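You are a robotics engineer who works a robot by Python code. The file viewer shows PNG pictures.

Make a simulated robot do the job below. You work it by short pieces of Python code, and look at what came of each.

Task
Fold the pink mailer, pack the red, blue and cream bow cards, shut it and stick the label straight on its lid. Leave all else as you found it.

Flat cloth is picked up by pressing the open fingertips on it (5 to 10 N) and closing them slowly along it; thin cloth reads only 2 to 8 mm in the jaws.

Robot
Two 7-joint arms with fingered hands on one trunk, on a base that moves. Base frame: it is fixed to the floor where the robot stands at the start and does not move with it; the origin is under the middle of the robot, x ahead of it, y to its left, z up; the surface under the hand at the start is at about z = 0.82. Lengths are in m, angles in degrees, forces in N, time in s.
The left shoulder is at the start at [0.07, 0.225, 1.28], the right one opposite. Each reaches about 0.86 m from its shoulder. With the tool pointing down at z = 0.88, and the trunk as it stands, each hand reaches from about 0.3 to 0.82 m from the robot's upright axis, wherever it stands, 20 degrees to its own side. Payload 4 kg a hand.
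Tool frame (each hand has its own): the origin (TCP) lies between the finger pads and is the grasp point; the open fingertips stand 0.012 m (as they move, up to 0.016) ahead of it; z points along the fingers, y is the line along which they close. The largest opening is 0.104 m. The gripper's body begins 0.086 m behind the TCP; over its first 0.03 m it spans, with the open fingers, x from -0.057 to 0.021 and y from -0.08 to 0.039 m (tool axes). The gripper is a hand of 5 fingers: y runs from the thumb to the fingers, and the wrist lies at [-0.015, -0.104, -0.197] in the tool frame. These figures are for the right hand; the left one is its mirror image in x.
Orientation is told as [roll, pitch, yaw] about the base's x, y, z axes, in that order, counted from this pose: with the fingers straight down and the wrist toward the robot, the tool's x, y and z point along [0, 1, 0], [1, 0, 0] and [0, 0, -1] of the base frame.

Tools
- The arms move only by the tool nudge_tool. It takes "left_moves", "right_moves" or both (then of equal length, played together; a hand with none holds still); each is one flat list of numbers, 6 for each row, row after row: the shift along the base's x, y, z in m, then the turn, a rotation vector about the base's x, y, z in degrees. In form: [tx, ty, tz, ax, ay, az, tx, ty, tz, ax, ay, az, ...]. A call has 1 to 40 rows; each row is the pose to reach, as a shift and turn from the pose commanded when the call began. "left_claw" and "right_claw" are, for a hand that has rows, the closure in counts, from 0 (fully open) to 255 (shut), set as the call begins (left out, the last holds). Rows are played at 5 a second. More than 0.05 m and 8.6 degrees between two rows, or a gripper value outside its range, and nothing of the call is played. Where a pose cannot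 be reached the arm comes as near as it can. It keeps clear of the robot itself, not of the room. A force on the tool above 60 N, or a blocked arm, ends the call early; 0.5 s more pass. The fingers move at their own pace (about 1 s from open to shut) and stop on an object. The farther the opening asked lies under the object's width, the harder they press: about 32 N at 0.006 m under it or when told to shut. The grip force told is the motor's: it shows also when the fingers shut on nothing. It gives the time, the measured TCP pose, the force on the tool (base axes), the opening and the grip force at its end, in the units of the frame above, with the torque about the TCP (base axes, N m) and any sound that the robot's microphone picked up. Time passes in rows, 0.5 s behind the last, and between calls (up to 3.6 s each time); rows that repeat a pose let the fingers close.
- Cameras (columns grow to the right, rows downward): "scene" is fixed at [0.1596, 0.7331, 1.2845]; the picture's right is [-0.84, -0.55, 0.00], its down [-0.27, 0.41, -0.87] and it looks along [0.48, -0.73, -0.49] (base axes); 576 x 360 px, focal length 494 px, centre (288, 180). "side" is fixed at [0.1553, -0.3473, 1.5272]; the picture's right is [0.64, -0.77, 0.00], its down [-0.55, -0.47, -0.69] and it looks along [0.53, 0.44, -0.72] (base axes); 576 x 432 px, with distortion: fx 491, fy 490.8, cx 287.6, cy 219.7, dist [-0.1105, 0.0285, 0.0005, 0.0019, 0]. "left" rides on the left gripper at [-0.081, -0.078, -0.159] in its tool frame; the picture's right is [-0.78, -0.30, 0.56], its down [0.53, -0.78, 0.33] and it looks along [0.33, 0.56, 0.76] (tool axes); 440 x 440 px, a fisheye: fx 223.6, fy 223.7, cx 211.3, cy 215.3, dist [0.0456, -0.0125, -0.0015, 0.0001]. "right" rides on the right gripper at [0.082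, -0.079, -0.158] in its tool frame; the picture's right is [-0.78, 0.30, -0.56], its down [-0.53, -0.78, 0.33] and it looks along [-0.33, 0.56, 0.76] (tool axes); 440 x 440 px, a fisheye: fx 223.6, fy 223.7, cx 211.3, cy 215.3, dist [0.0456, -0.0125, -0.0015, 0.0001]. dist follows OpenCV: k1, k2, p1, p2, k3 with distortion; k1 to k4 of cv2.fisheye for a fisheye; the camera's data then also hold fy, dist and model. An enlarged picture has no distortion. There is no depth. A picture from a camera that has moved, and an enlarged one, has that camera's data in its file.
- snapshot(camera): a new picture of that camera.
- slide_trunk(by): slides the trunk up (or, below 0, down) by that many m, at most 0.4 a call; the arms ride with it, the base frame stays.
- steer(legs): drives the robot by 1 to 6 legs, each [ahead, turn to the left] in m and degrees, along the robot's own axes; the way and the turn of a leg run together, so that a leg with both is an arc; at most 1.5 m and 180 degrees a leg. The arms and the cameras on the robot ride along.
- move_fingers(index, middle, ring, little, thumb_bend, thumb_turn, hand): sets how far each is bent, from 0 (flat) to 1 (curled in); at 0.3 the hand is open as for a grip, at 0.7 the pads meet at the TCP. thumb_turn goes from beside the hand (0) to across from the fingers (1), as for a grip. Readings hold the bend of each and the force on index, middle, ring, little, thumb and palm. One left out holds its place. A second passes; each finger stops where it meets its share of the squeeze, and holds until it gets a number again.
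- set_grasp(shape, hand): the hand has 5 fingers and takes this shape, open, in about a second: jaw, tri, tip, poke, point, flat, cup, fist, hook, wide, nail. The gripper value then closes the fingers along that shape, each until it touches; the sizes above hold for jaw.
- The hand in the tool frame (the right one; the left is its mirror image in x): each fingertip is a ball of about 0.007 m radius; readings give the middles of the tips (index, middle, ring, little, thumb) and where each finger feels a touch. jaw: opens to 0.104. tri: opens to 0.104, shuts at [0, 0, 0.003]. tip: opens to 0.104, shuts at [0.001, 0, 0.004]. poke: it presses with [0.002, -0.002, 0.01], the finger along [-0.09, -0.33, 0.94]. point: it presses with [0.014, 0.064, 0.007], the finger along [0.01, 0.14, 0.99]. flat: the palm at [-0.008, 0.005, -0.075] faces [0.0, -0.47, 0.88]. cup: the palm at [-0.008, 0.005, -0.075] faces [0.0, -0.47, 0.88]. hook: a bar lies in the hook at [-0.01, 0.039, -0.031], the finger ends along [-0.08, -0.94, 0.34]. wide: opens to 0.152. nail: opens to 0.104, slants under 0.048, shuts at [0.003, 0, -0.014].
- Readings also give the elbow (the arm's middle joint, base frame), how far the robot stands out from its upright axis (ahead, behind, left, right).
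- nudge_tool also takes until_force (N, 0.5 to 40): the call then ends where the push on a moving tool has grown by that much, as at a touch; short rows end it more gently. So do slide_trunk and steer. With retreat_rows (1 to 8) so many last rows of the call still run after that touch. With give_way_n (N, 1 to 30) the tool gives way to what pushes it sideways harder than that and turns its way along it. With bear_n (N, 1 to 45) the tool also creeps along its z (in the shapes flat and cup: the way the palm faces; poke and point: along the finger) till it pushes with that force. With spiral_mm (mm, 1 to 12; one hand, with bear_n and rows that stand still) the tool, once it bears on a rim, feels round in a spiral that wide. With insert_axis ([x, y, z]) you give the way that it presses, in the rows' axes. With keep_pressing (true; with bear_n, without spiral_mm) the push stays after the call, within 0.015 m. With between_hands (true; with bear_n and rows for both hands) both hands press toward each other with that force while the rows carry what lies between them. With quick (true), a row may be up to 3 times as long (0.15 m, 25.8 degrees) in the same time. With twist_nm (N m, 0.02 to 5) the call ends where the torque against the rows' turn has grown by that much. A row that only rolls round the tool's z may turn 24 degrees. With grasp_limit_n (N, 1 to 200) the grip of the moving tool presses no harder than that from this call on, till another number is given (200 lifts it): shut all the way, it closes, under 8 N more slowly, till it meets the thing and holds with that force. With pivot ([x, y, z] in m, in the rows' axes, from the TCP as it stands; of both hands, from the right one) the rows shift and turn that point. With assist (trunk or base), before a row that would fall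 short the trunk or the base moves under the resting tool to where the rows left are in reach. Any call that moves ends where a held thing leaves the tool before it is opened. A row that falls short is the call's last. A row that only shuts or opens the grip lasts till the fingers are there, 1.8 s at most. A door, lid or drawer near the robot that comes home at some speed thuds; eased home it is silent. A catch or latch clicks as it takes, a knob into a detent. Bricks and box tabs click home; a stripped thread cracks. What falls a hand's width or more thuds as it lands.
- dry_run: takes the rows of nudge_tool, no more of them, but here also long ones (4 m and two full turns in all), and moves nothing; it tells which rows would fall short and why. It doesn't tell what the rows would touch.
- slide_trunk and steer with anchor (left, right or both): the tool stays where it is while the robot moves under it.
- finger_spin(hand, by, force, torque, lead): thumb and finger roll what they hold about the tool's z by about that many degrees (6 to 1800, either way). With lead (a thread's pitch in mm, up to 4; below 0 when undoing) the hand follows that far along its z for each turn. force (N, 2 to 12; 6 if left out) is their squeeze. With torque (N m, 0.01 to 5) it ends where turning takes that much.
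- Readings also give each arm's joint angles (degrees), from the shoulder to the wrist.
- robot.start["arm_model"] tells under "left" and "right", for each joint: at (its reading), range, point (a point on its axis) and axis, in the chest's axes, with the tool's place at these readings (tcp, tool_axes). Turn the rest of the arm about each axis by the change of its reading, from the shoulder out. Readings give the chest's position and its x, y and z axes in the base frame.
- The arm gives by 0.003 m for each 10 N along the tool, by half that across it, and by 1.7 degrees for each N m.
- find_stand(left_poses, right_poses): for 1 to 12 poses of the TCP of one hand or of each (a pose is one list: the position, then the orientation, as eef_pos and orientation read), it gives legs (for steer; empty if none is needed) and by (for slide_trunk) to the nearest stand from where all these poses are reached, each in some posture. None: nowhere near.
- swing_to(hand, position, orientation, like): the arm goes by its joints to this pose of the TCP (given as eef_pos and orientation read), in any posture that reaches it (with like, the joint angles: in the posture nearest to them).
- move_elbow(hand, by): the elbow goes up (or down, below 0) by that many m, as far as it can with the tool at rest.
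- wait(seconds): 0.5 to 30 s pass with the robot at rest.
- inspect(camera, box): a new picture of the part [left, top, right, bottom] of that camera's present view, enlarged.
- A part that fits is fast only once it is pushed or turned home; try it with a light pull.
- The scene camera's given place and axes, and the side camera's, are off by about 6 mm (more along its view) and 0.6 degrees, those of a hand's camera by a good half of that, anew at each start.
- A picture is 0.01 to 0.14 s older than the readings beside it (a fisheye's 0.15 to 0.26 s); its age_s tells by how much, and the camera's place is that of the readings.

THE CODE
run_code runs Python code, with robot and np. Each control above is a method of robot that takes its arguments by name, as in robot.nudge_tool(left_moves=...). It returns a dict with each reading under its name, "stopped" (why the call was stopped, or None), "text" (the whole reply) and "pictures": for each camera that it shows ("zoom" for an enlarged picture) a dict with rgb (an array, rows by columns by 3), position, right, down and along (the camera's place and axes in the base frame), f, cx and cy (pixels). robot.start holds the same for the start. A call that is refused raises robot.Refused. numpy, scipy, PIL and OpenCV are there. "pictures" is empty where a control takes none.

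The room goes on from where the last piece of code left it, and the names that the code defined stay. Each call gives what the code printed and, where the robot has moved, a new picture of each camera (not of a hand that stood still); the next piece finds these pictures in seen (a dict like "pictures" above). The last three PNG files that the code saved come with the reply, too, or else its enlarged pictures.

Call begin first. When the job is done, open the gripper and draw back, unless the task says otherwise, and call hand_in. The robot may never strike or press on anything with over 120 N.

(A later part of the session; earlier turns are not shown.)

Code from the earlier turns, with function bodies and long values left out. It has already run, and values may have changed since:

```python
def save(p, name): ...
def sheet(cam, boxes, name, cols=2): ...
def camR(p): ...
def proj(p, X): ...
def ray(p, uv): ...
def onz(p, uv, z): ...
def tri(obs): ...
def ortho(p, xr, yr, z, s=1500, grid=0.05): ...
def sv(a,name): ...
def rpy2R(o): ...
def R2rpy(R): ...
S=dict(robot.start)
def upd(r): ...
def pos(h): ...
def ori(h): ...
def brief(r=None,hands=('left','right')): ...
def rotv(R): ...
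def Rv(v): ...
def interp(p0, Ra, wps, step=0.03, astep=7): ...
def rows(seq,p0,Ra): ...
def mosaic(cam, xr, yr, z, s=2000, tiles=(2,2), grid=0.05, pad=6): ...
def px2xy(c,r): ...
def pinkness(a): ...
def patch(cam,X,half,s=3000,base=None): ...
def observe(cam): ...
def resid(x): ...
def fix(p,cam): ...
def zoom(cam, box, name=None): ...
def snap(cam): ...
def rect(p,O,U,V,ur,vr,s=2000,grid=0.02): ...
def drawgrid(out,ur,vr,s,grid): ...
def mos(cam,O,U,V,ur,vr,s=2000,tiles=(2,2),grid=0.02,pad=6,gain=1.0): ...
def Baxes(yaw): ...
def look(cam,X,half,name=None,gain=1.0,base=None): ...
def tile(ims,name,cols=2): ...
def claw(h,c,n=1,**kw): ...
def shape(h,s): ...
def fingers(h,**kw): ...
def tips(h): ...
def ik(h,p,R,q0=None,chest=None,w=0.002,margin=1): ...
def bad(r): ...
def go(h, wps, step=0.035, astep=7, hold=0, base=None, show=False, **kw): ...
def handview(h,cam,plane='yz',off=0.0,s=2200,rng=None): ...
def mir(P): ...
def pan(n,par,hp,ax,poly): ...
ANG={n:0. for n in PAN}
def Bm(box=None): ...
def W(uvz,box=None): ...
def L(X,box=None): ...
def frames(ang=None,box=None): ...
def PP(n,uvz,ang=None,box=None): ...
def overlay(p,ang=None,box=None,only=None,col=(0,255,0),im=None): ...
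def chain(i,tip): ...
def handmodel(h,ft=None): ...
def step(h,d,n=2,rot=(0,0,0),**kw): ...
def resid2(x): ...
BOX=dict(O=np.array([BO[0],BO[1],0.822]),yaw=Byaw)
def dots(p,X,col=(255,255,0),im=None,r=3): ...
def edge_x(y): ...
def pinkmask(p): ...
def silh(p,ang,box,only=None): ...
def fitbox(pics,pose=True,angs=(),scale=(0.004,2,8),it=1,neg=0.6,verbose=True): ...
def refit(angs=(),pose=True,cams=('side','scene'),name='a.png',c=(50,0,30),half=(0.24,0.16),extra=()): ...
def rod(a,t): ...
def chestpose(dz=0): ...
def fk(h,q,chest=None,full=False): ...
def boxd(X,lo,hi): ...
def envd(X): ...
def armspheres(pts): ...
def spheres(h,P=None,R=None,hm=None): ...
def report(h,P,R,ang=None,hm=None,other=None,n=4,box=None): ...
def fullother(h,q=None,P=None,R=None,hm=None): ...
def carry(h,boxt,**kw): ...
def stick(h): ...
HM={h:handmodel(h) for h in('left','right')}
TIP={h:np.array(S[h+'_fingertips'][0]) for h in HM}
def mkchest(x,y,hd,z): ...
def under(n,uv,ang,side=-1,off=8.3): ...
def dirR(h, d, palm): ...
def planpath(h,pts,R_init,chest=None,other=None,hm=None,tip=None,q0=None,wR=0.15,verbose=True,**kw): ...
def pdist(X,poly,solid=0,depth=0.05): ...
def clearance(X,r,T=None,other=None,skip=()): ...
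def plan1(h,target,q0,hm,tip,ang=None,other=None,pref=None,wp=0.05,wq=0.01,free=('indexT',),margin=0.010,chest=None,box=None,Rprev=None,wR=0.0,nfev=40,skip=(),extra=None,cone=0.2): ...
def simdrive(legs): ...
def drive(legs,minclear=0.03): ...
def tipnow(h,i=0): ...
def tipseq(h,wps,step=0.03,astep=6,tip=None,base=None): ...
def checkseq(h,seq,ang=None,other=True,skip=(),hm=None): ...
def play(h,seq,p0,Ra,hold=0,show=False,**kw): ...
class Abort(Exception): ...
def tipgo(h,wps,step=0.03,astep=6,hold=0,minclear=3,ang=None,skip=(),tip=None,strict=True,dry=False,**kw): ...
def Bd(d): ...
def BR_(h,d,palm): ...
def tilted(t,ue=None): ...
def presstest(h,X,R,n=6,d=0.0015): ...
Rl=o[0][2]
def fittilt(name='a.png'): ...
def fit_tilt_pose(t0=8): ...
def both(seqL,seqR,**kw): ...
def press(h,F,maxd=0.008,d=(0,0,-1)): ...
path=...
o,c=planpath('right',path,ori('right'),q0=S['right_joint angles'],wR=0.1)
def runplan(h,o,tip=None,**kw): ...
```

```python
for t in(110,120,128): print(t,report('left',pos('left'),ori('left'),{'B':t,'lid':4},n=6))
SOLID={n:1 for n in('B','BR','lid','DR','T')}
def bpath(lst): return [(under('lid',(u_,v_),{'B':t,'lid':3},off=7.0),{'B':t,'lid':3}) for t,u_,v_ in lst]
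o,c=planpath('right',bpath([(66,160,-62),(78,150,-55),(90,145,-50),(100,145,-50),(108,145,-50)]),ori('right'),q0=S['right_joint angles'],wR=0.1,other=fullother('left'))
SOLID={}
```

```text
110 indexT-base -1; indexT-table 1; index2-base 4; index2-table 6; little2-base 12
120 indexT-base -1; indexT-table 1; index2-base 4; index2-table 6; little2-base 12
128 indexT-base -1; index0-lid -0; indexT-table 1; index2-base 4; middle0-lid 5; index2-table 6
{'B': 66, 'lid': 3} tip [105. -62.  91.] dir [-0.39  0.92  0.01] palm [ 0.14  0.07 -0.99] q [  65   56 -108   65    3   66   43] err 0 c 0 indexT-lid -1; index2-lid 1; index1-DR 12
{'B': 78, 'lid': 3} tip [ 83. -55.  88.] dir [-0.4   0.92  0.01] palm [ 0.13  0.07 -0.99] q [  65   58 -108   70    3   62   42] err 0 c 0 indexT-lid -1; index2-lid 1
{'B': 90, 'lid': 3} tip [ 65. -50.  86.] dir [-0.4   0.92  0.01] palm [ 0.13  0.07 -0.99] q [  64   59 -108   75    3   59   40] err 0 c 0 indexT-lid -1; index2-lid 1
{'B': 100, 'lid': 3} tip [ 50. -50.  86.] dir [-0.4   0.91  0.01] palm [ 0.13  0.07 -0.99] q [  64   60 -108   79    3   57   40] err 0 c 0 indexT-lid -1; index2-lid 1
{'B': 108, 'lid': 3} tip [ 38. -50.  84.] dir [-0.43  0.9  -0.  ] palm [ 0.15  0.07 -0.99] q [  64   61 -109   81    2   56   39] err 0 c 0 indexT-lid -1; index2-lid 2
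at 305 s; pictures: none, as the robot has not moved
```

```python
runplan('right',o); brief(None,('left',))
ANG.update(B=102,lid=3,T=3)
refit(angs=('B','lid','T'),cams=('side','scene','left','right'),c=(40,0,80),name='a.png')
tipgo('right',[(W([80,-50,88]),None),(W([130,-55,88]),None)],minclear=None,step=0.012)
upd(robot.wait(seconds=2))
ANG.update(B=80,lid=1)
refit(angs=('B','lid','T'),cams=('side','scene','left','right'),c=(40,0,80),name='b.png')
```

```text
right tip [ 40.1 -47.4  83.9] F [1.4, 0.9, 1.8] ff [2.3, 0.0, 0.0, 0.0, 0.0, 0.0] q [  66   60 -111   80    3   56   38]
t=307.6 stopped=None
 left p=[0.4406, -0.1393, 0.8302] o=[-35.6, -26.6, 28.2] F=[2.7, -4.2, 16.7] open=0.0 ff=[16.9, 0.0, 0.0, 0.0, 0.0, 0.0]
BOX [ 0.4374 -0.1394  0.822 ] 0.7 edge u -27.2 {'B': np.float64(109.7), 'lid': np.float64(4.4), 'T': np.float64(2.1)}
right tip [129.5 -54.1  84.6] F [-0.7, 0.3, 0.9] ff [0.1, 0.0, 0.0, 0.0, 0.0, 0.0] q [  66   49 -109   52    3   73   43]
BOX [ 0.4379 -0.1389  0.822 ] 0.78 edge u -27.7 {'B': np.float64(72.7), 'lid': np.float64(-4.5), 'T': np.float64(6.2)}
at 313 s; pictures: scene, right, side, a.png, b.png
```

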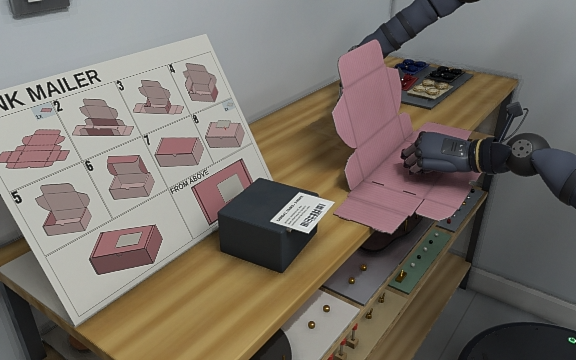

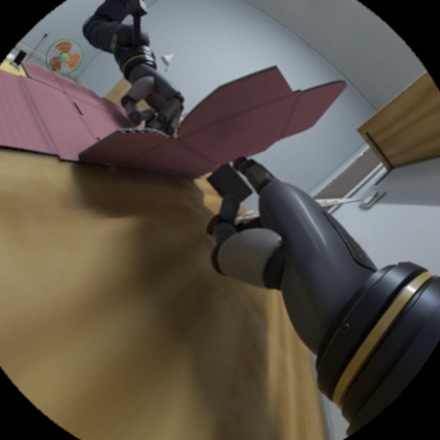

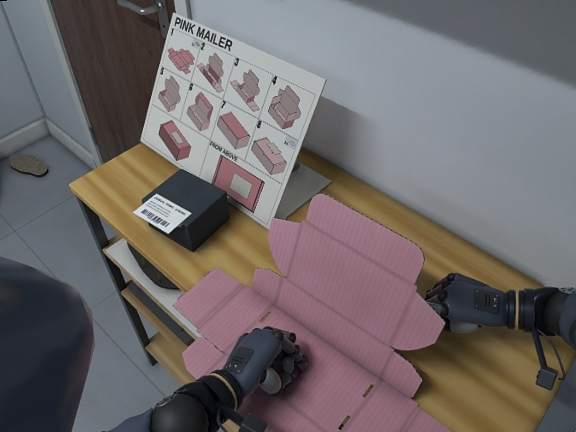

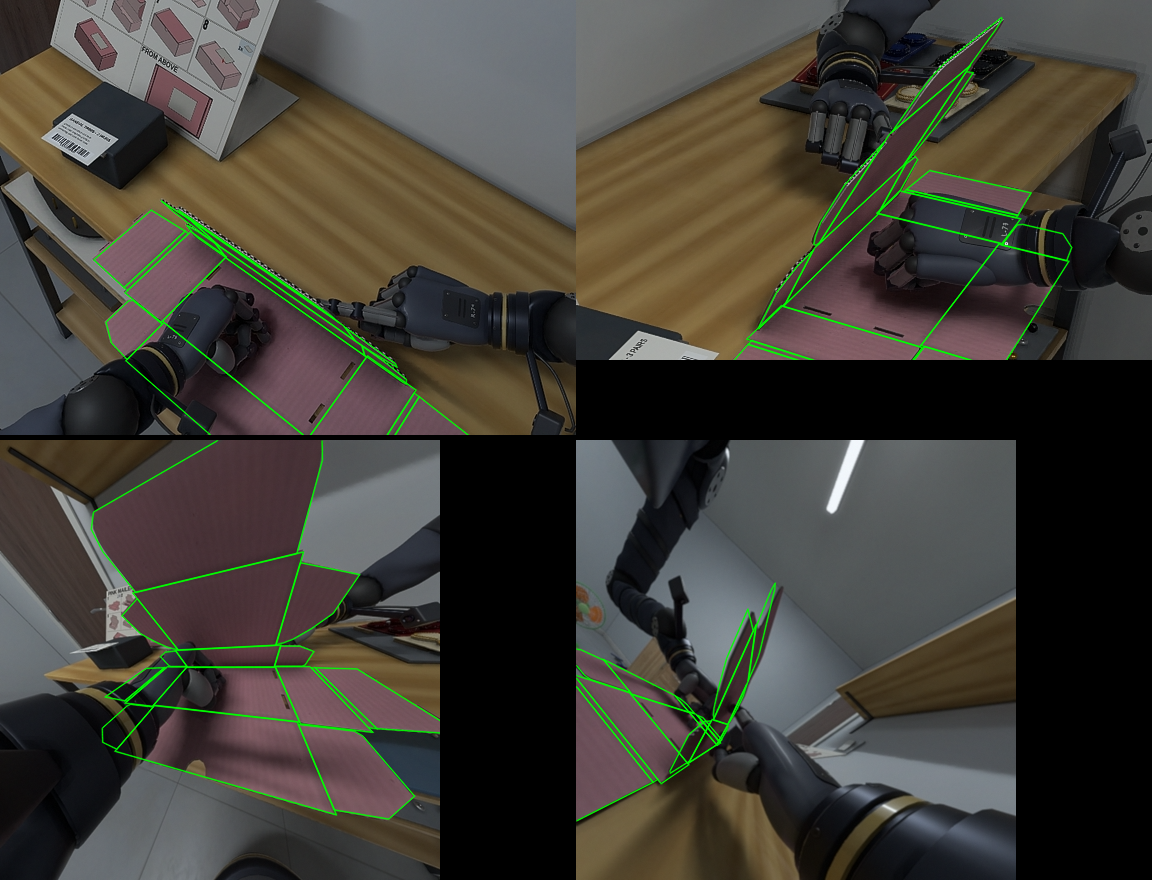

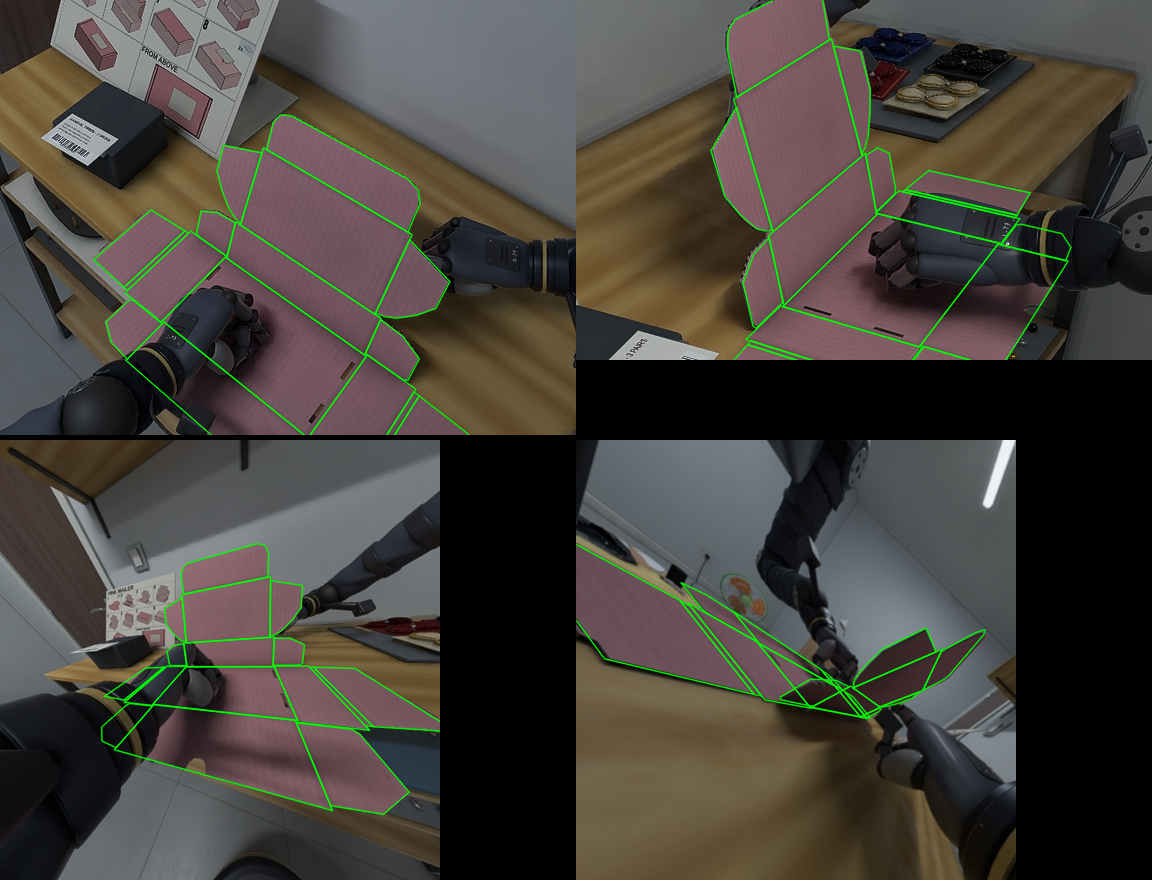

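```python
ANG.update(B=70,lid=0,T=2)
SOLID={n:-1 for n in('B','BL','BR','lid','DL','DR','T','base')}
print(L(tipnow('left')))
for u_ in(-5,-12,-20):
  for R_ in(Rl,Rv([0,0,-60])@rpy2R([0,-25,0]),Rv([0,0,10])@Rv([-55,0,0])@rpy2R([0,-20,0])):
    o,c=planpath('left',[(W([u_,0,8.3]),{'B':142,'lid':2})],R_,q0=S['left_joint angles']); print('   rpy',np.round(R2rpy(o[0][2])),'finger',np.round(o[0][2]@[0.09,-0.33,0.94],2))
SOLID={}
```

```text
[ 0.2765 -4.5088  6.7478]
{'B': 142, 'lid': 2} tip [-5.  0.  8.] dir [ 0.62  0.78 -0.  ] palm [ 0.48 -0.39 -0.79] q [ 19   0 -86  89 -58 -98 130] err 1 c 279 indexT-base 0; index0-lid 2; indexT-table 2; palm-lid 3
   rpy [-44. -28.  77.] finger [ 0.59 -0.08 -0.8 ]
{'B': 142, 'lid': 2} tip [-5.  0.  8.] dir [ 0.62  0.78 -0.  ] palm [ 0.49 -0.39 -0.78] q [ 19   0 -86  89 122  99 -49] err 1 c 283 indexT-base 0; index0-lid 2; indexT-table 2; little2-F 3
   rpy [-45. -28.  77.] finger [ 0.59 -0.08 -0.8 ]
{'B': 142, 'lid': 2} tip [-5.  0.  8.] dir [0.64 0.77 0.01] palm [ 0.47 -0.38 -0.79] q [ 18   0 -85  90 -60 -97 129] err 1 c 288 indexT-base 0; index0-lid 1; indexT-table 2; palm-lid 3
   rpy [-44. -29.  76.] finger [ 0.59 -0.08 -0.81]
{'B': 142, 'lid': 2} tip [-12.   0.   8.] dir [ 0.61  0.79 -0.01] palm [ 0.47 -0.37 -0.8 ] q [  20    0  -88   90  -57 -101  130] err 1 c 181 indexT-base 0; indexT-table 2; index0-lid 4; little2-F 5
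   rpy [-43. -28.  77.] finger [ 0.57 -0.06 -0.82]
{'B': 142, 'lid': 2} tip [-12.   0.   8.] dir [ 0.61  0.79 -0.01] palm [ 0.47 -0.37 -0.8 ] q [ 22   0 -89  90 125 103 -49] err 0 c 182 indexT-base 0; indexT-table 2; index0-lid 4; little2-F 5
   rpy [-43. -28.  77.] finger [ 0.57 -0.06 -0.82]
{'B': 142, 'lid': 2} tip [-12.   0.   8.] dir [ 0.61  0.79 -0.01] palm [ 0.47 -0.37 -0.8 ] q [  21    0  -89   90  -56 -102  130] err 0 c 179 indexT-base 0; indexT-table 2; index0-lid 4; little2-F 5
   rpy [-43. -28.  77.] finger [ 0.57 -0.06 -0.82]
{'B': 142, 'lid': 2} tip [-20.   0.   8.] dir [0.9  0.44 0.06] palm [ 0.28 -0.47 -0.83] q [ 22  16 -89 103 -58 -76 124] err 0 c 172 indexT-base 0; indexT-table 2; thumb1-F 3; index0-lid 4
   rpy [-41. -33.  50.] finger [ 0.51 -0.24 -0.82]
{'B': 142, 'lid': 2} tip [-20.   0.   8.] dir [0.9  0.43 0.06] palm [ 0.28 -0.48 -0.83] q [ 21  16 -89 103 122  76 -56] err 0 c 176 indexT-base 0; indexT-table 2; thumb1-F 3; index0-lid 4
   rpy [-41. -33.  50.] finger [ 0.51 -0.25 -0.82]
{'B': 142, 'lid': 2} tip [-20.   0.   8.] dir [0.9  0.44 0.06] palm [ 0.28 -0.47 -0.83] q [ 22  16 -89 103 -58 -76 124] err 0 c 172 indexT-base 0; indexT-table 2; thumb1-F 3; index0-lid 4
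   rpy [-41. -33.  50.] finger [ 0.51 -0.24 -0.82]
at 313 s; pictures: none, as the robot has not moved
```

```python
step('left',[0,0,0.006],2); step('left',[0,0,0.02],2)
tipgo('left',[(W([-90,20,70]),None)],minclear=None)
def setshape(h,s,i=0,wait=1.0):
    shape(h,s); upd(robot.wait(seconds=wait)); HM[h]=handmodel(h); TIP[h]=np.array(S[h+'_fingertips'][i]); print(h,s,S[h+'_fingertips'])
Rf=BR_('left',[0.87,-0.25,-0.42],[-0.4,0.12,-0.9])
tipgo('left',[(W([-150,40,70]),Rf)],minclear=None)
setshape('left','flat',1)
print(np.round(np.array(S['left_fingertips'])@Rf.T@Bm()*1000-TIP['left']@Rf.T@Bm()*1000,1))
print(report('left',W([0,0,8])-Rf@TIP['left'],Rf,{'B':145},n=8))
```

```text
left tip [-89.   20.8  70.2] F [0.8, -0.3, -0.7] ff [0.0, 0.0, 0.0, 0.0, 0.0, 0.1] q [-11  24 -50 131 -28 -43  69]
left tip [-151.    40.1   70.4] F [-0.2, -0.1, -0.2] ff [0.0, 0.0, 0.0, 0.0, 0.0, 0.0] q [ 16  36 -64 143   3 -73  35]
left flat [[-0.0123, 0.0945, -0.0212], [0.0107, 0.1055, -0.0188], [0.0332, 0.0966, -0.024], [0.0546, 0.0749, -0.0359], [-0.0414, 0.0559, -0.0471]]
[[-16.5 -19.6  -0.4]
 [  0.   -0.    0. ]
 [ -4.   24.1   3.7]
 [-21.9  50.5  11.3]
 [-65.5 -37.7  16.3]]
indexT-base -0; middleT-base 0; indexT-table 2; middleT-table 2; index2-base 2; ringT-base 4; middle2-base 4; index2-table 4
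at 320 s; pictures: scene, left, side
```

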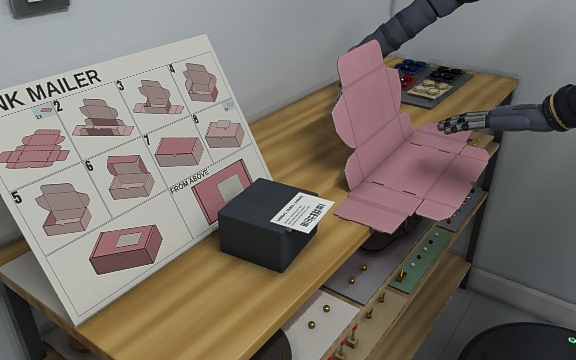

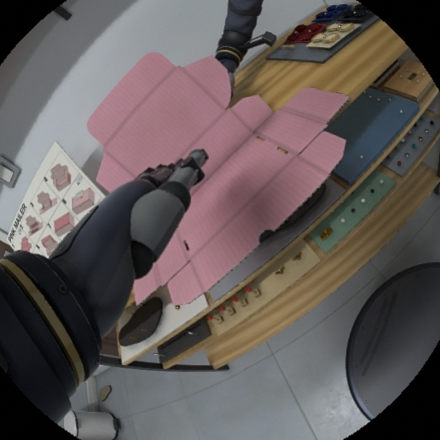

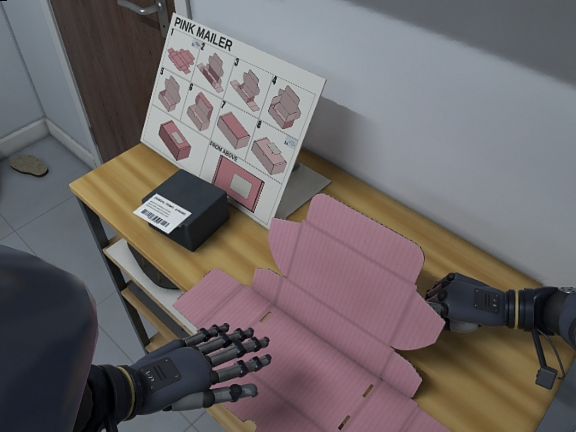

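```python
tipgo('right',[(W([150,-55,88]),None)],minclear=None)
Rf=Rv(Bd([0.87,-0.25,-0.42])*-5)@Rf
print(np.round((np.array(S['left_fingertips'])-TIP['left'])@Rf.T@Bm()*1000,1))
tipgo('left',[(W([0,18,25]),Rf),(W([45,18,14]),Rf)],minclear=None)
tipgo('left',[(W([71,18,14]),Rf)],minclear=None,step=0.004)
tipgo('left',[(W([30,10,20]),Rf)],minclear=None)
BOX['O']=BOX['O']+[0.014,0,0]
refit(angs=('B','lid','T'),cams=('side','scene','left','right'),c=(40,0,60))
```

```text
right tip [147.8 -55.1  89.8] F [-1.0, 0.8, 0.4] ff [0.0, 0.0, 0.0, 0.0, 0.0, 0.1] q [  66   46 -108   45    3   78   44]
[[-15.8 -20.1   1.4]
 [  0.    0.    0. ]
 [ -4.9  24.2   2. ]
 [-23.5  50.4   8. ]
 [-63.7 -38.6  20.6]]
left tip [29.  -3.1 15. ] F [0.4, 0.1, 0.1] ff [0.0, 0.0, 0.1, 0.0, 0.0, 0.0] q [ 20  25 -65 114   6 -55  34]
left tip [56.5 -1.2 15.1] F [0.4, -0.1, 0.3] ff [0.0, 0.2, 0.1, 0.0, 0.1, 0.0] q [ 22  22 -64 110   8 -54  34]
left tip [15.2 -9.5 22.1] F [-0.4, 0.0, -0.4] ff [0.1, 0.1, 0.0, 0.0, 0.0, 0.0] q [ 18  26 -65 118   4 -57  36]
BOX [ 0.4528 -0.1357  0.822 ] -1.58 edge u -42.4 {'B': np.float64(65.7), 'lid': np.float64(1.8), 'T': np.float64(3.0)}
at 326 s; pictures: scene, right, left, side, a.png
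```

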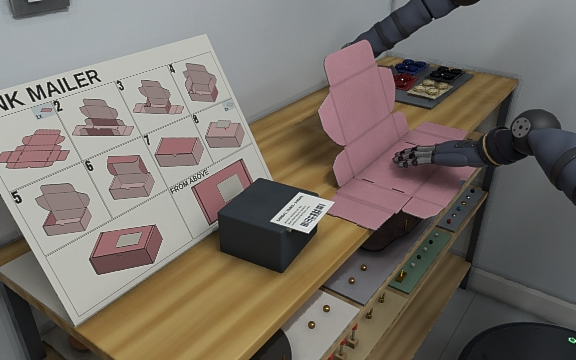

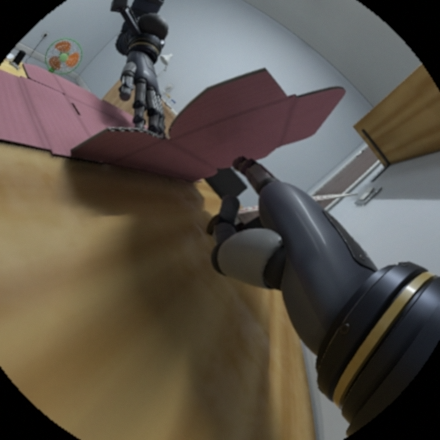

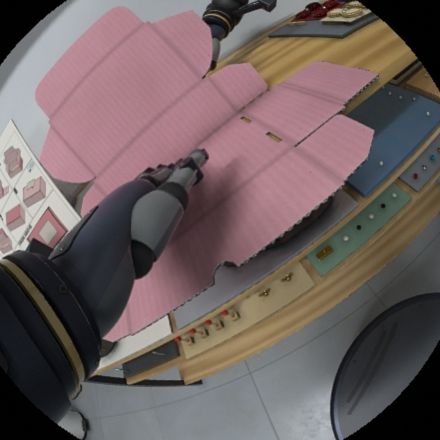

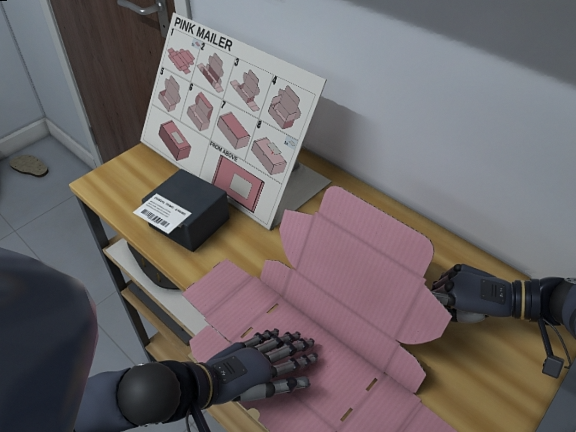

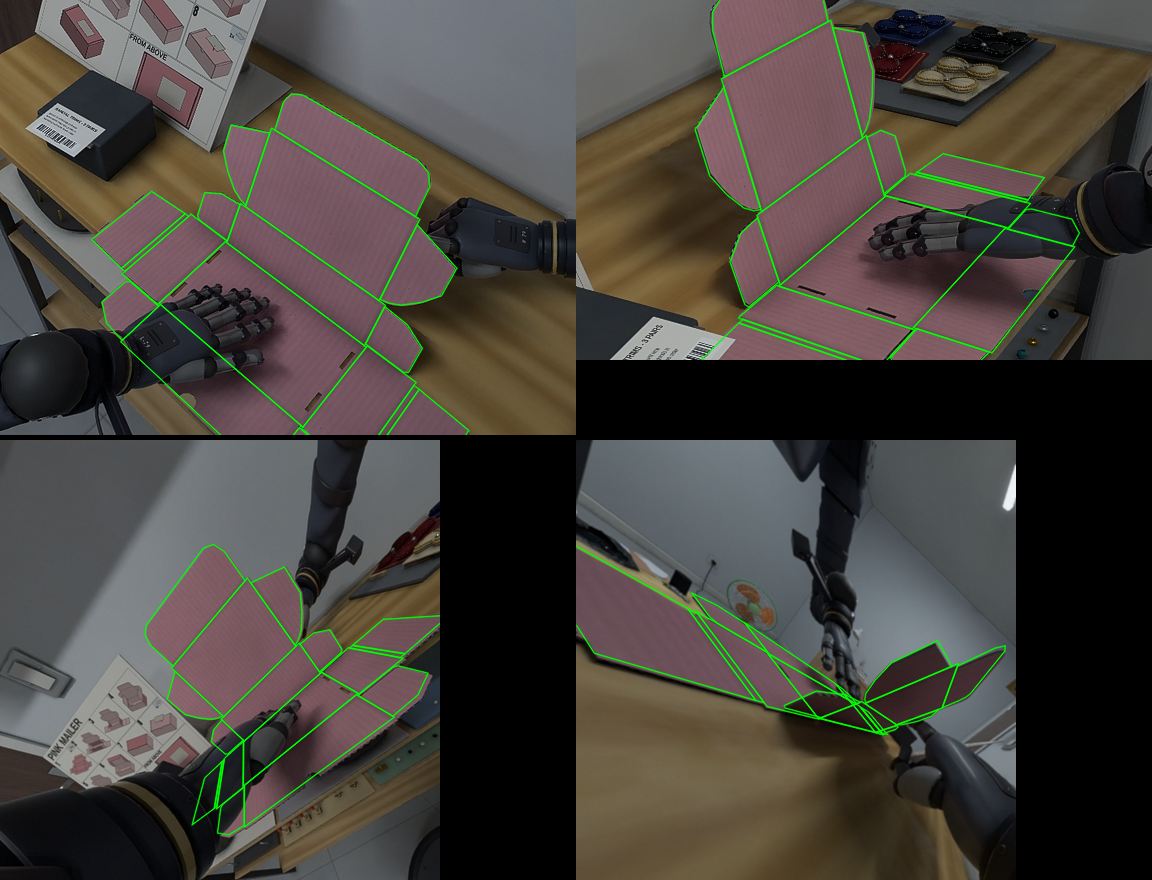

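```python
tipgo('left',[(W([10,0,12]),Rf)],minclear=None,hold=1)
press('left',12,maxd=0.018)
print(np.round(L(tips('left'))))
for t in(135,145): print(t,report('left',pos('left'),ori('left'),{'B':t,'lid':4},n=12))
SOLID={n:1 for n in('B','BR','lid','DR','T')}
o,c=planpath('right',bpath([(66,145,-45),(80,145,-42),(95,145,-40),(108,145,-40),(120,143,-40),(128,141,-40),(134,140,-40)]),ori('right'),q0=S['right_joint angles'],wR=0.1,other=fullother('left'))
SOLID={}
```

```text
left tip [ -6.5 -21.3  12.6] F [0.6, 0.5, 0.0] ff [0.0, 0.0, 0.0, 0.1, 0.1, 0.0] q [ 16  25 -66 117   1 -56  37]
left press [ -5.3 -19.8   8.7] [1.1, 0.3, 8.7] [0.1, 6.3, 2.2, 0.0, 0.1, 0.1] 0.018
[[ -5. -20.   9.]
 [ 10.  -0.   6.]
 [  4.  24.   7.]
 [-17.  49.  11.]
 [-54. -41.  22.]]
135 middleT-base -2; ringT-base -1; middleT-table -0; indexT-base 1; ringT-table 1; middle2-base 1; indexT-table 3; index2-base 3; littleT-base 3; ring2-base 3; middle2-table 3; index2-table 5
145 middleT-base -2; ringT-base -1; middleT-table -0; indexT-base 1; ringT-table 1; middle2-base 1; indexT-table 3; index2-base 3; littleT-base 3; ring2-base 3; middle2-table 3; index2-table 5
{'B': 66, 'lid': 3} tip [ 99. -45.  77.] dir [-0.46  0.89 -0.01] palm [ 0.15  0.07 -0.99] q [  65   50 -109   57    3   69   42] err 0 c 0 indexT-lid -1; index2-lid 2
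{'B': 80, 'lid': 3} tip [ 80. -42.  84.] dir [-0.47  0.88 -0.01] palm [ 0.15  0.07 -0.99] q [  66   53 -109   65    2   65   42] err 0 c 0 indexT-lid -1; index2-lid 2
{'B': 95, 'lid': 3} tip [ 57. -40.  87.] dir [-0.47  0.88 -0.  ] palm [ 0.15  0.08 -0.99] q [  66   56 -109   72    2   61   41] err 0 c 0 indexT-lid -1; index2-lid 2
{'B': 108, 'lid': 3} tip [ 38. -40.  84.] dir [-0.47  0.88 -0.  ] palm [ 0.15  0.08 -0.99] q [  65   57 -109   76    2   58   40] err 0 c 0 indexT-lid -1; index2-lid 2
{'B': 120, 'lid': 3} tip [ 22. -40.  76.] dir [-0.52  0.85 -0.06] palm [ 0.21  0.05 -0.98] q [  67   57 -111   79   -2   56   40] err 0 c 0 indexT-lid -1; index2-lid 2
{'B': 128, 'lid': 3} tip [ 13. -40.  69.] dir [-0.56  0.82 -0.13] palm [ 0.27  0.03 -0.96] q [  70   57 -113   80   -7   54   41] err 0 c 0 indexT-lid -1; index2-lid 2; index2-B 11
{'B': 134, 'lid': 3} tip [  7. -40.  63.] dir [-0.59  0.79 -0.19] palm [ 0.31  0.01 -0.95] q [  73   57 -115   82  -10   52   42] err 0 c 0 indexT-lid -1; index2-lid 2; index2-B 10; indexT-B 11
at 334 s; pictures: scene, left, side
```

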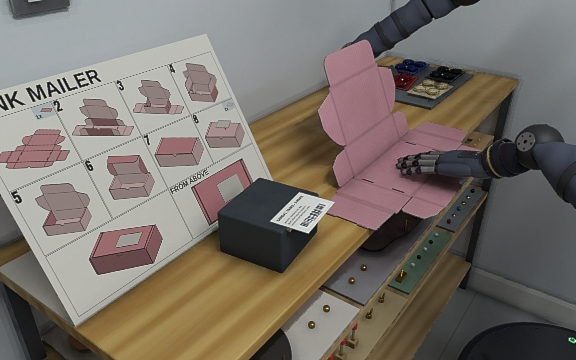

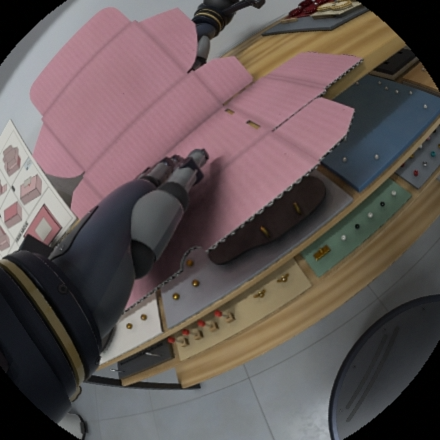

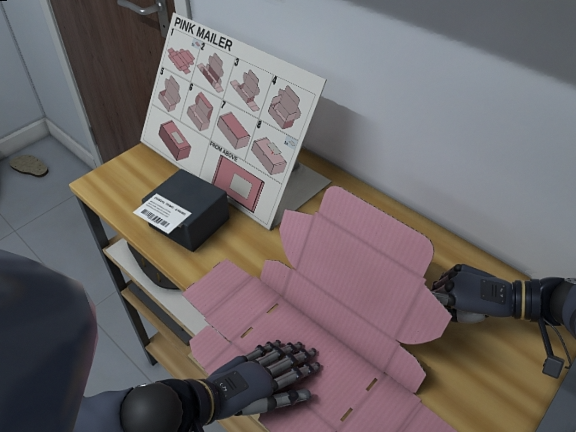

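```python
press('left',12,maxd=0.008)
runplan('right',o); brief(None,('left',))
ANG.update(B=133,lid=4,T=3)
refit(angs=('B','lid','T'),cams=('side','scene','left','right'),c=(10,0,60),name='a.png')
upd(robot.wait(seconds=3)); brief(None,('right',))
tipgo('right',[(W([45,-42,88]),o[3][2]),(W([110,-45,88]),o[1][2])],minclear=None,step=0.012)
upd(robot.wait(seconds=4))
ANG.update(B=88,lid=1)
refit(angs=('B','lid','T'),cams=('side','scene','left','right'),c=(40,0,80),name='b.png')
```

```text
left press [ -4.1 -21.7   8.3] [0.9, 1.8, 11.4] [0.0, 8.6, 3.2, 0.0, 0.1, 0.0] 0.0023
right tip [  8.4 -40.1  63.4] F [0.2, -1.2, 3.1] ff [3.1, 0.0, 0.0, 0.0, 0.1, 0.0] q [  73   56 -115   82   -9   53   42]
t=339.2 stopped=None
 left p=[0.3643, -0.1318, 0.7817] o=[-2.9, -14.4, -10.5] F=[0.3, 1.3, 11.8] open=0.0001 ff=[0.0, 9.2, 2.8, 0.0, 0.0, 0.0]
BOX [ 0.4534 -0.1368  0.822 ] -1.91 edge u -43.1 {'B': np.float64(132.6), 'lid': np.float64(4.6), 'T': np.float64(1.7)}
t=342.2 stopped=None
 right p=[0.5272, -0.2203, 0.8277] o=[-16.1, -25.4, 134.5] F=[0.8, 0.3, 2.2] open=0.0471 ff=[2.3, 0.0, 0.0, 0.0, 0.0, 0.1]
right tip [109.1 -43.4  85.7] F [0.3, 0.3, -0.9] ff [0.0, 0.0, 0.1, 0.0, 0.1, 0.0] q [  67   49 -110   54    3   72   43]
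BOX [ 0.4534 -0.1361  0.822 ] -1.7 edge u -43.1 {'B': np.float64(101.1), 'lid': np.float64(1.3), 'T': np.float64(1.7)}
at 349 s; pictures: scene, right, side, a.png, b.png
```

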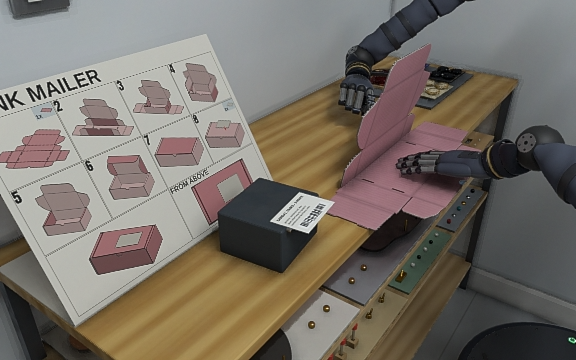

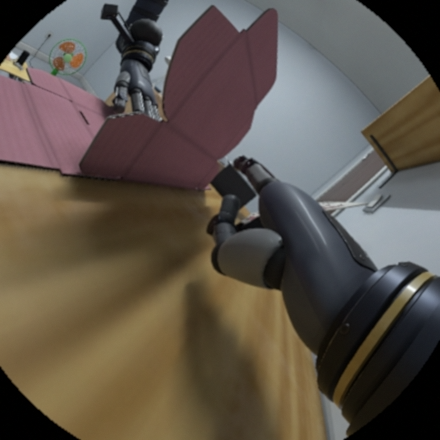

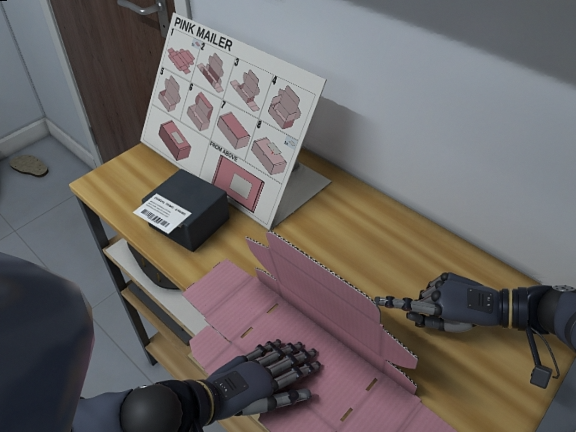

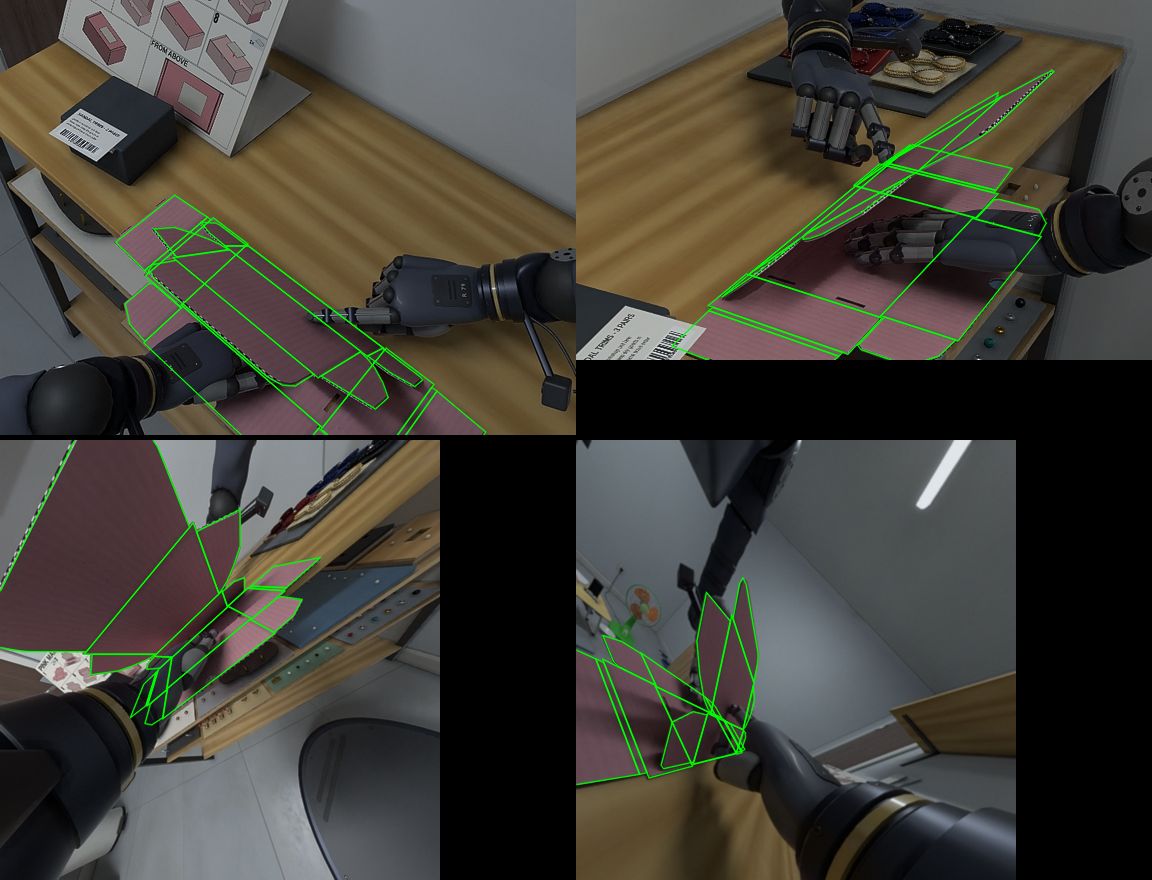

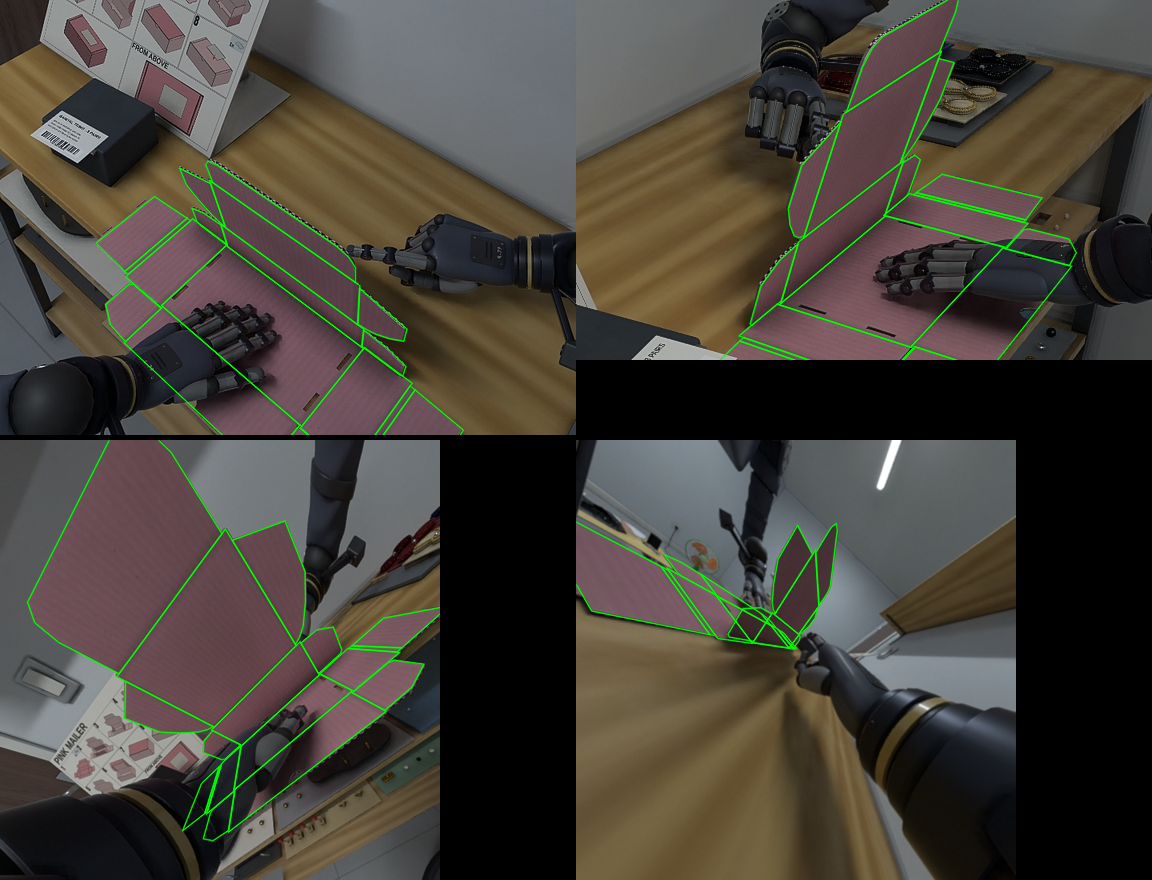

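```python
tipgo('right',[(W([110,-200,130]),None)],minclear=None)
upd(robot.wait(seconds=15))
refit(angs=('B','lid','T'),cams=('side','scene','left','right'),c=(40,0,80),name='b.png')
SOLID={n:-1 for n in('B','BR','lid','DR','T')}
pth=[(under('lid',(170,-65),{'B':t},side=1,off=7.5),{'B':t}) for t in(104,90,75,62)]
o,c=planpath('right',pth,BR_('right',[0.55,0.8,-0.2],[0,-0.2,-1]),q0=S['right_joint angles'],wR=0.2,other=fullother('left'))
SOLID={}
```

```text
right tip [ 111.4 -198.6  129.4] F [0.2, 0.5, 0.2] ff [0.1, 0.0, 0.0, 0.0, 0.1, 0.1] q [  70   66 -112   57   -1   85   41]
BOX [ 0.4523 -0.1362  0.822 ] -1.93 edge u -41.9 {'B': np.float64(101.0), 'lid': np.float64(1.0), 'T': np.float64(2.0)}
{'B': 104} tip [ 24. -65. 106.] dir [ 0.58  0.81 -0.05] palm [ 0.07 -0.12 -0.99] q [  65   71 -134  131  120   60  -66] err 0 c 0 indexT-lid -0; index2-lid 2
{'B': 90} tip [ 51. -65. 111.] dir [ 0.58  0.81 -0.05] palm [ 0.07 -0.12 -0.99] q [  68   73 -133  130  121   55  -64] err 0 c 0 indexT-lid -0; index2-lid 3
{'B': 75} tip [ 80. -65. 109.] dir [ 0.6   0.8  -0.06] palm [ 0.07 -0.12 -0.99] q [  70   73 -131  126  123   51  -61] err 0 c 0 indexT-lid -0; index2-lid 3
{'B': 62} tip [104. -65. 102.] dir [ 0.62  0.77 -0.12] palm [ 0.01 -0.16 -0.99] q [  72   73 -130  126  131   48  -64] err 0 c 1 indexT-lid -0; index2-lid 3
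at 365 s; pictures: scene, right, side, b.png
```

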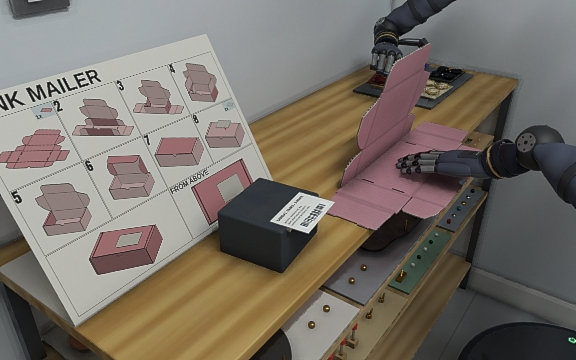

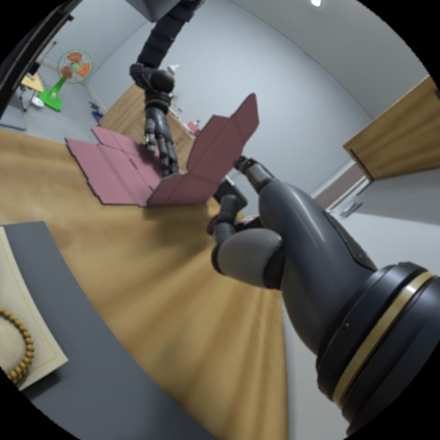

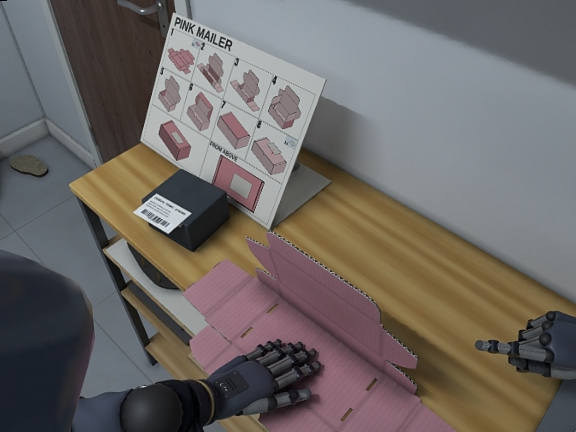

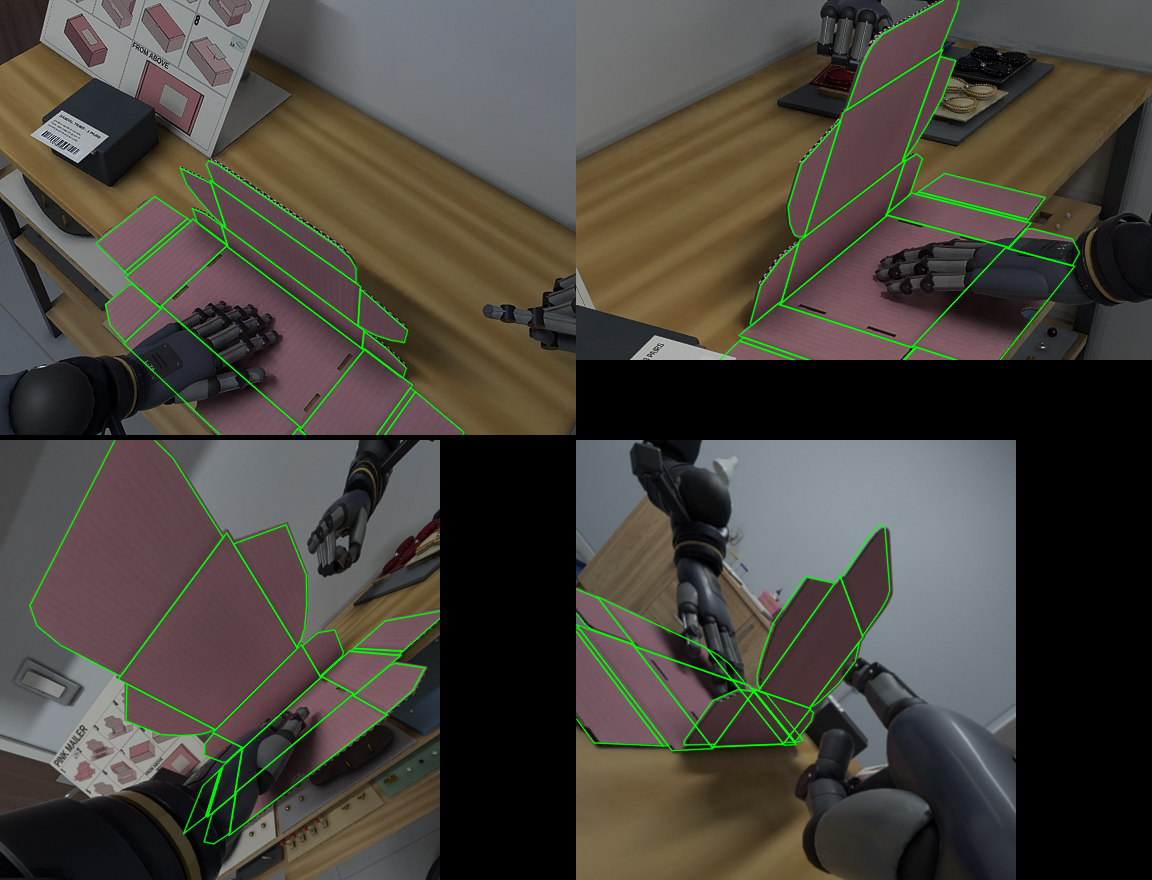

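```python
Rq=BR_('right',[0.55,0.76,-0.33],[-0.2,-0.27,-0.94])
tipgo('right',[(W([60,-215,135]),BR_('right',[0.05,0.95,-0.25],[0,-0.25,-1])),(W([0,-190,120]),Rq),(W([10,-70,110]),Rq)])
def pushback(t,hold):
    tipgo('right',[(under('lid',(170,-65),{'B':a},side=1,off=7.5),Rq) for a in(95,82,t)],minclear=None,step=0.01)
    upd(robot.wait(seconds=hold)); print(S['right_finger forces'])
    tipgo('right',[(W([12,-70,110]),Rq)],minclear=None,step=0.015); upd(robot.wait(seconds=1.5))
    ANG['B']=92; refit(angs=('B','lid'),cams=('side','scene','left','right'),c=(40,0,80))
pushback(68,2)
```

```text
t=368.6 stopped=None
 right p=[0.4005, -0.4006, 0.8896] o=[-0.5, -17.9, 50.0] F=[0.1, 0.2, -0.3] open=0.0468 ff=[0.0, 0.0, 0.1, 0.0, 0.1, 0.0]
   > right hand out of reach, approached as far as the arm can: row 14 (row 14: joint 3, 4 at its end (1 is at the shoulder); short by 0.025 m and 0.0 degrees)
   > right joints allow a turn about the tool's z of: [0.0, -200.0]
right tip [   0.3 -192.7  121.1] F [0.1, 0.2, -0.3] ff [0.0, 0.0, 0.1, 0.0, 0.1, 0.0] q [  90  126 -145  144  -11  -12   57]
Traceback (most recent call last):
  File "code53", line 2, in <module>
    tipgo('right',[(W([60,-215,135]),BR_('right',[0.05,0.95,-0.25],[0,-0.25,-1])),(W([0,-190,120]),Rq),(W([10,-70,110]),Rq)])
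    ~~~~~^^^^^^^^^^^^^^^^^^^^^^^^^^^^^^^^^^^^^^^^^^^^^^^^^^^^^^^^^^^^^^^^^^^^^^^^^^^^^^^^^^^^^^^^^^^^^^^^^^^^^^^^^^^^^^^^^^^^
  File "code33", line 40, in tipgo
    if strict and bad(r) and not(kw.get('until_force') and r['stopped'] and 'as much as was asked' in r['stopped']): raise Abort(r['stopped'] or 'reach')
                                                                                                                     ^^^^^^^^^^^^^^^^^^^^^^^^^^^^^^^^^^^^
Abort: reach
at 369 s; pictures: scene, right, side
```

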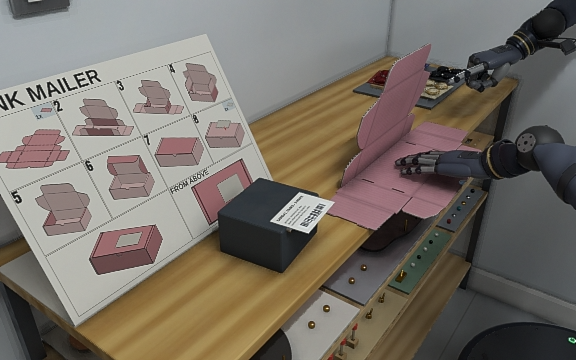

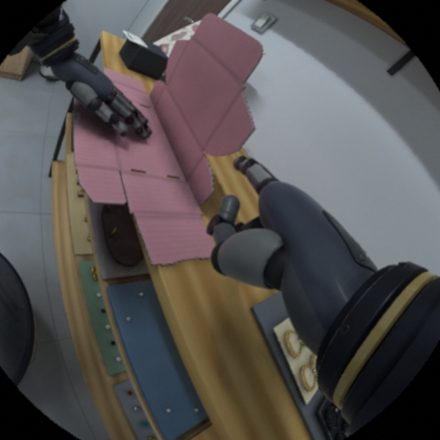

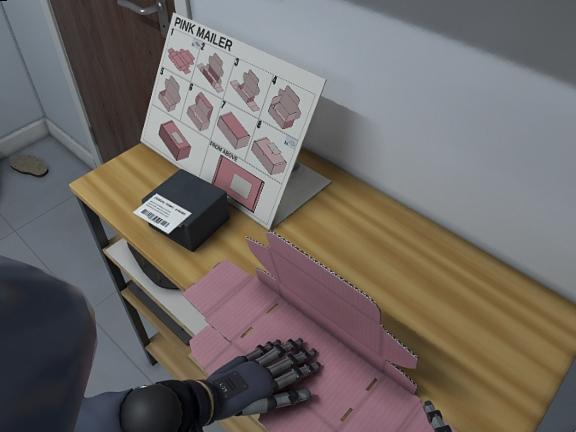

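```python
print(S['right_elbow'],S['chest position'])
Rq=BR_('right',[0.5,0.85,-0.12],[0,-0.14,-0.99])
def pushback(t,hold):
    tipgo('right',[(under('lid',(170,-65),{'B':a},side=1,off=7.5),Rq) for a in(95,82,t)],minclear=None,step=0.01)
    upd(robot.wait(seconds=hold)); print(S['right_finger forces'])
    tipgo('right',[(W([12,-70,110]),Rq)],minclear=None,step=0.015); upd(robot.wait(seconds=1.5))
    ANG['B']=92; refit(angs=('B','lid'),cams=('side','scene','left','right'),c=(40,0,80))
tipgo('right',[(W([10,-70,110]),Rq)],dry=True)
tipgo('right',[(W([10,-70,110]),Rq)])
pushback(68,2)
```

```text
[0.1644, -0.7561, 1.2069] [0.0159, -0.2654, 1.2225]
every row is in reach
right fingertips at the last pose, as now bent (base frame): [[0.461, -0.206, 0.931], [0.42, -0.307, 0.909], [0.429, -0.32, 0.913], [0.438, -0.328, 0.918], [0.428, -0.254, 0.91]]
right tip [ 12.4 -69.3 108.5] F [-0.4, 0.2, 0.4] ff [0.0, 0.0, 0.0, 0.0, 0.0, 0.0] q [  63   77 -130  135  -58  -51  112]
right tip [ 91.1 -64.4 106.3] F [-2.2, -0.1, -0.5] ff [0.6, 0.0, 0.0, 0.0, 0.0, 0.0] q [  66   78 -121  125  -56  -36  120]
[0.6, 0.0, 0.1, 0.0, 0.1, 0.2]
right tip [ 10.8 -70.6 109.3] F [0.9, 0.6, -0.1] ff [0.1, 0.1, 0.1, 0.1, 0.0, 0.0] q [  58   78 -124  135  -58  -49  112]
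BOX [ 0.4531 -0.1359  0.822 ] -1.94 edge u -42.7 {'B': np.float64(83.3), 'lid': np.float64(-2.8), 'T': np.float64(2.0)}
at 378 s; pictures: scene, right, side, a.png
```

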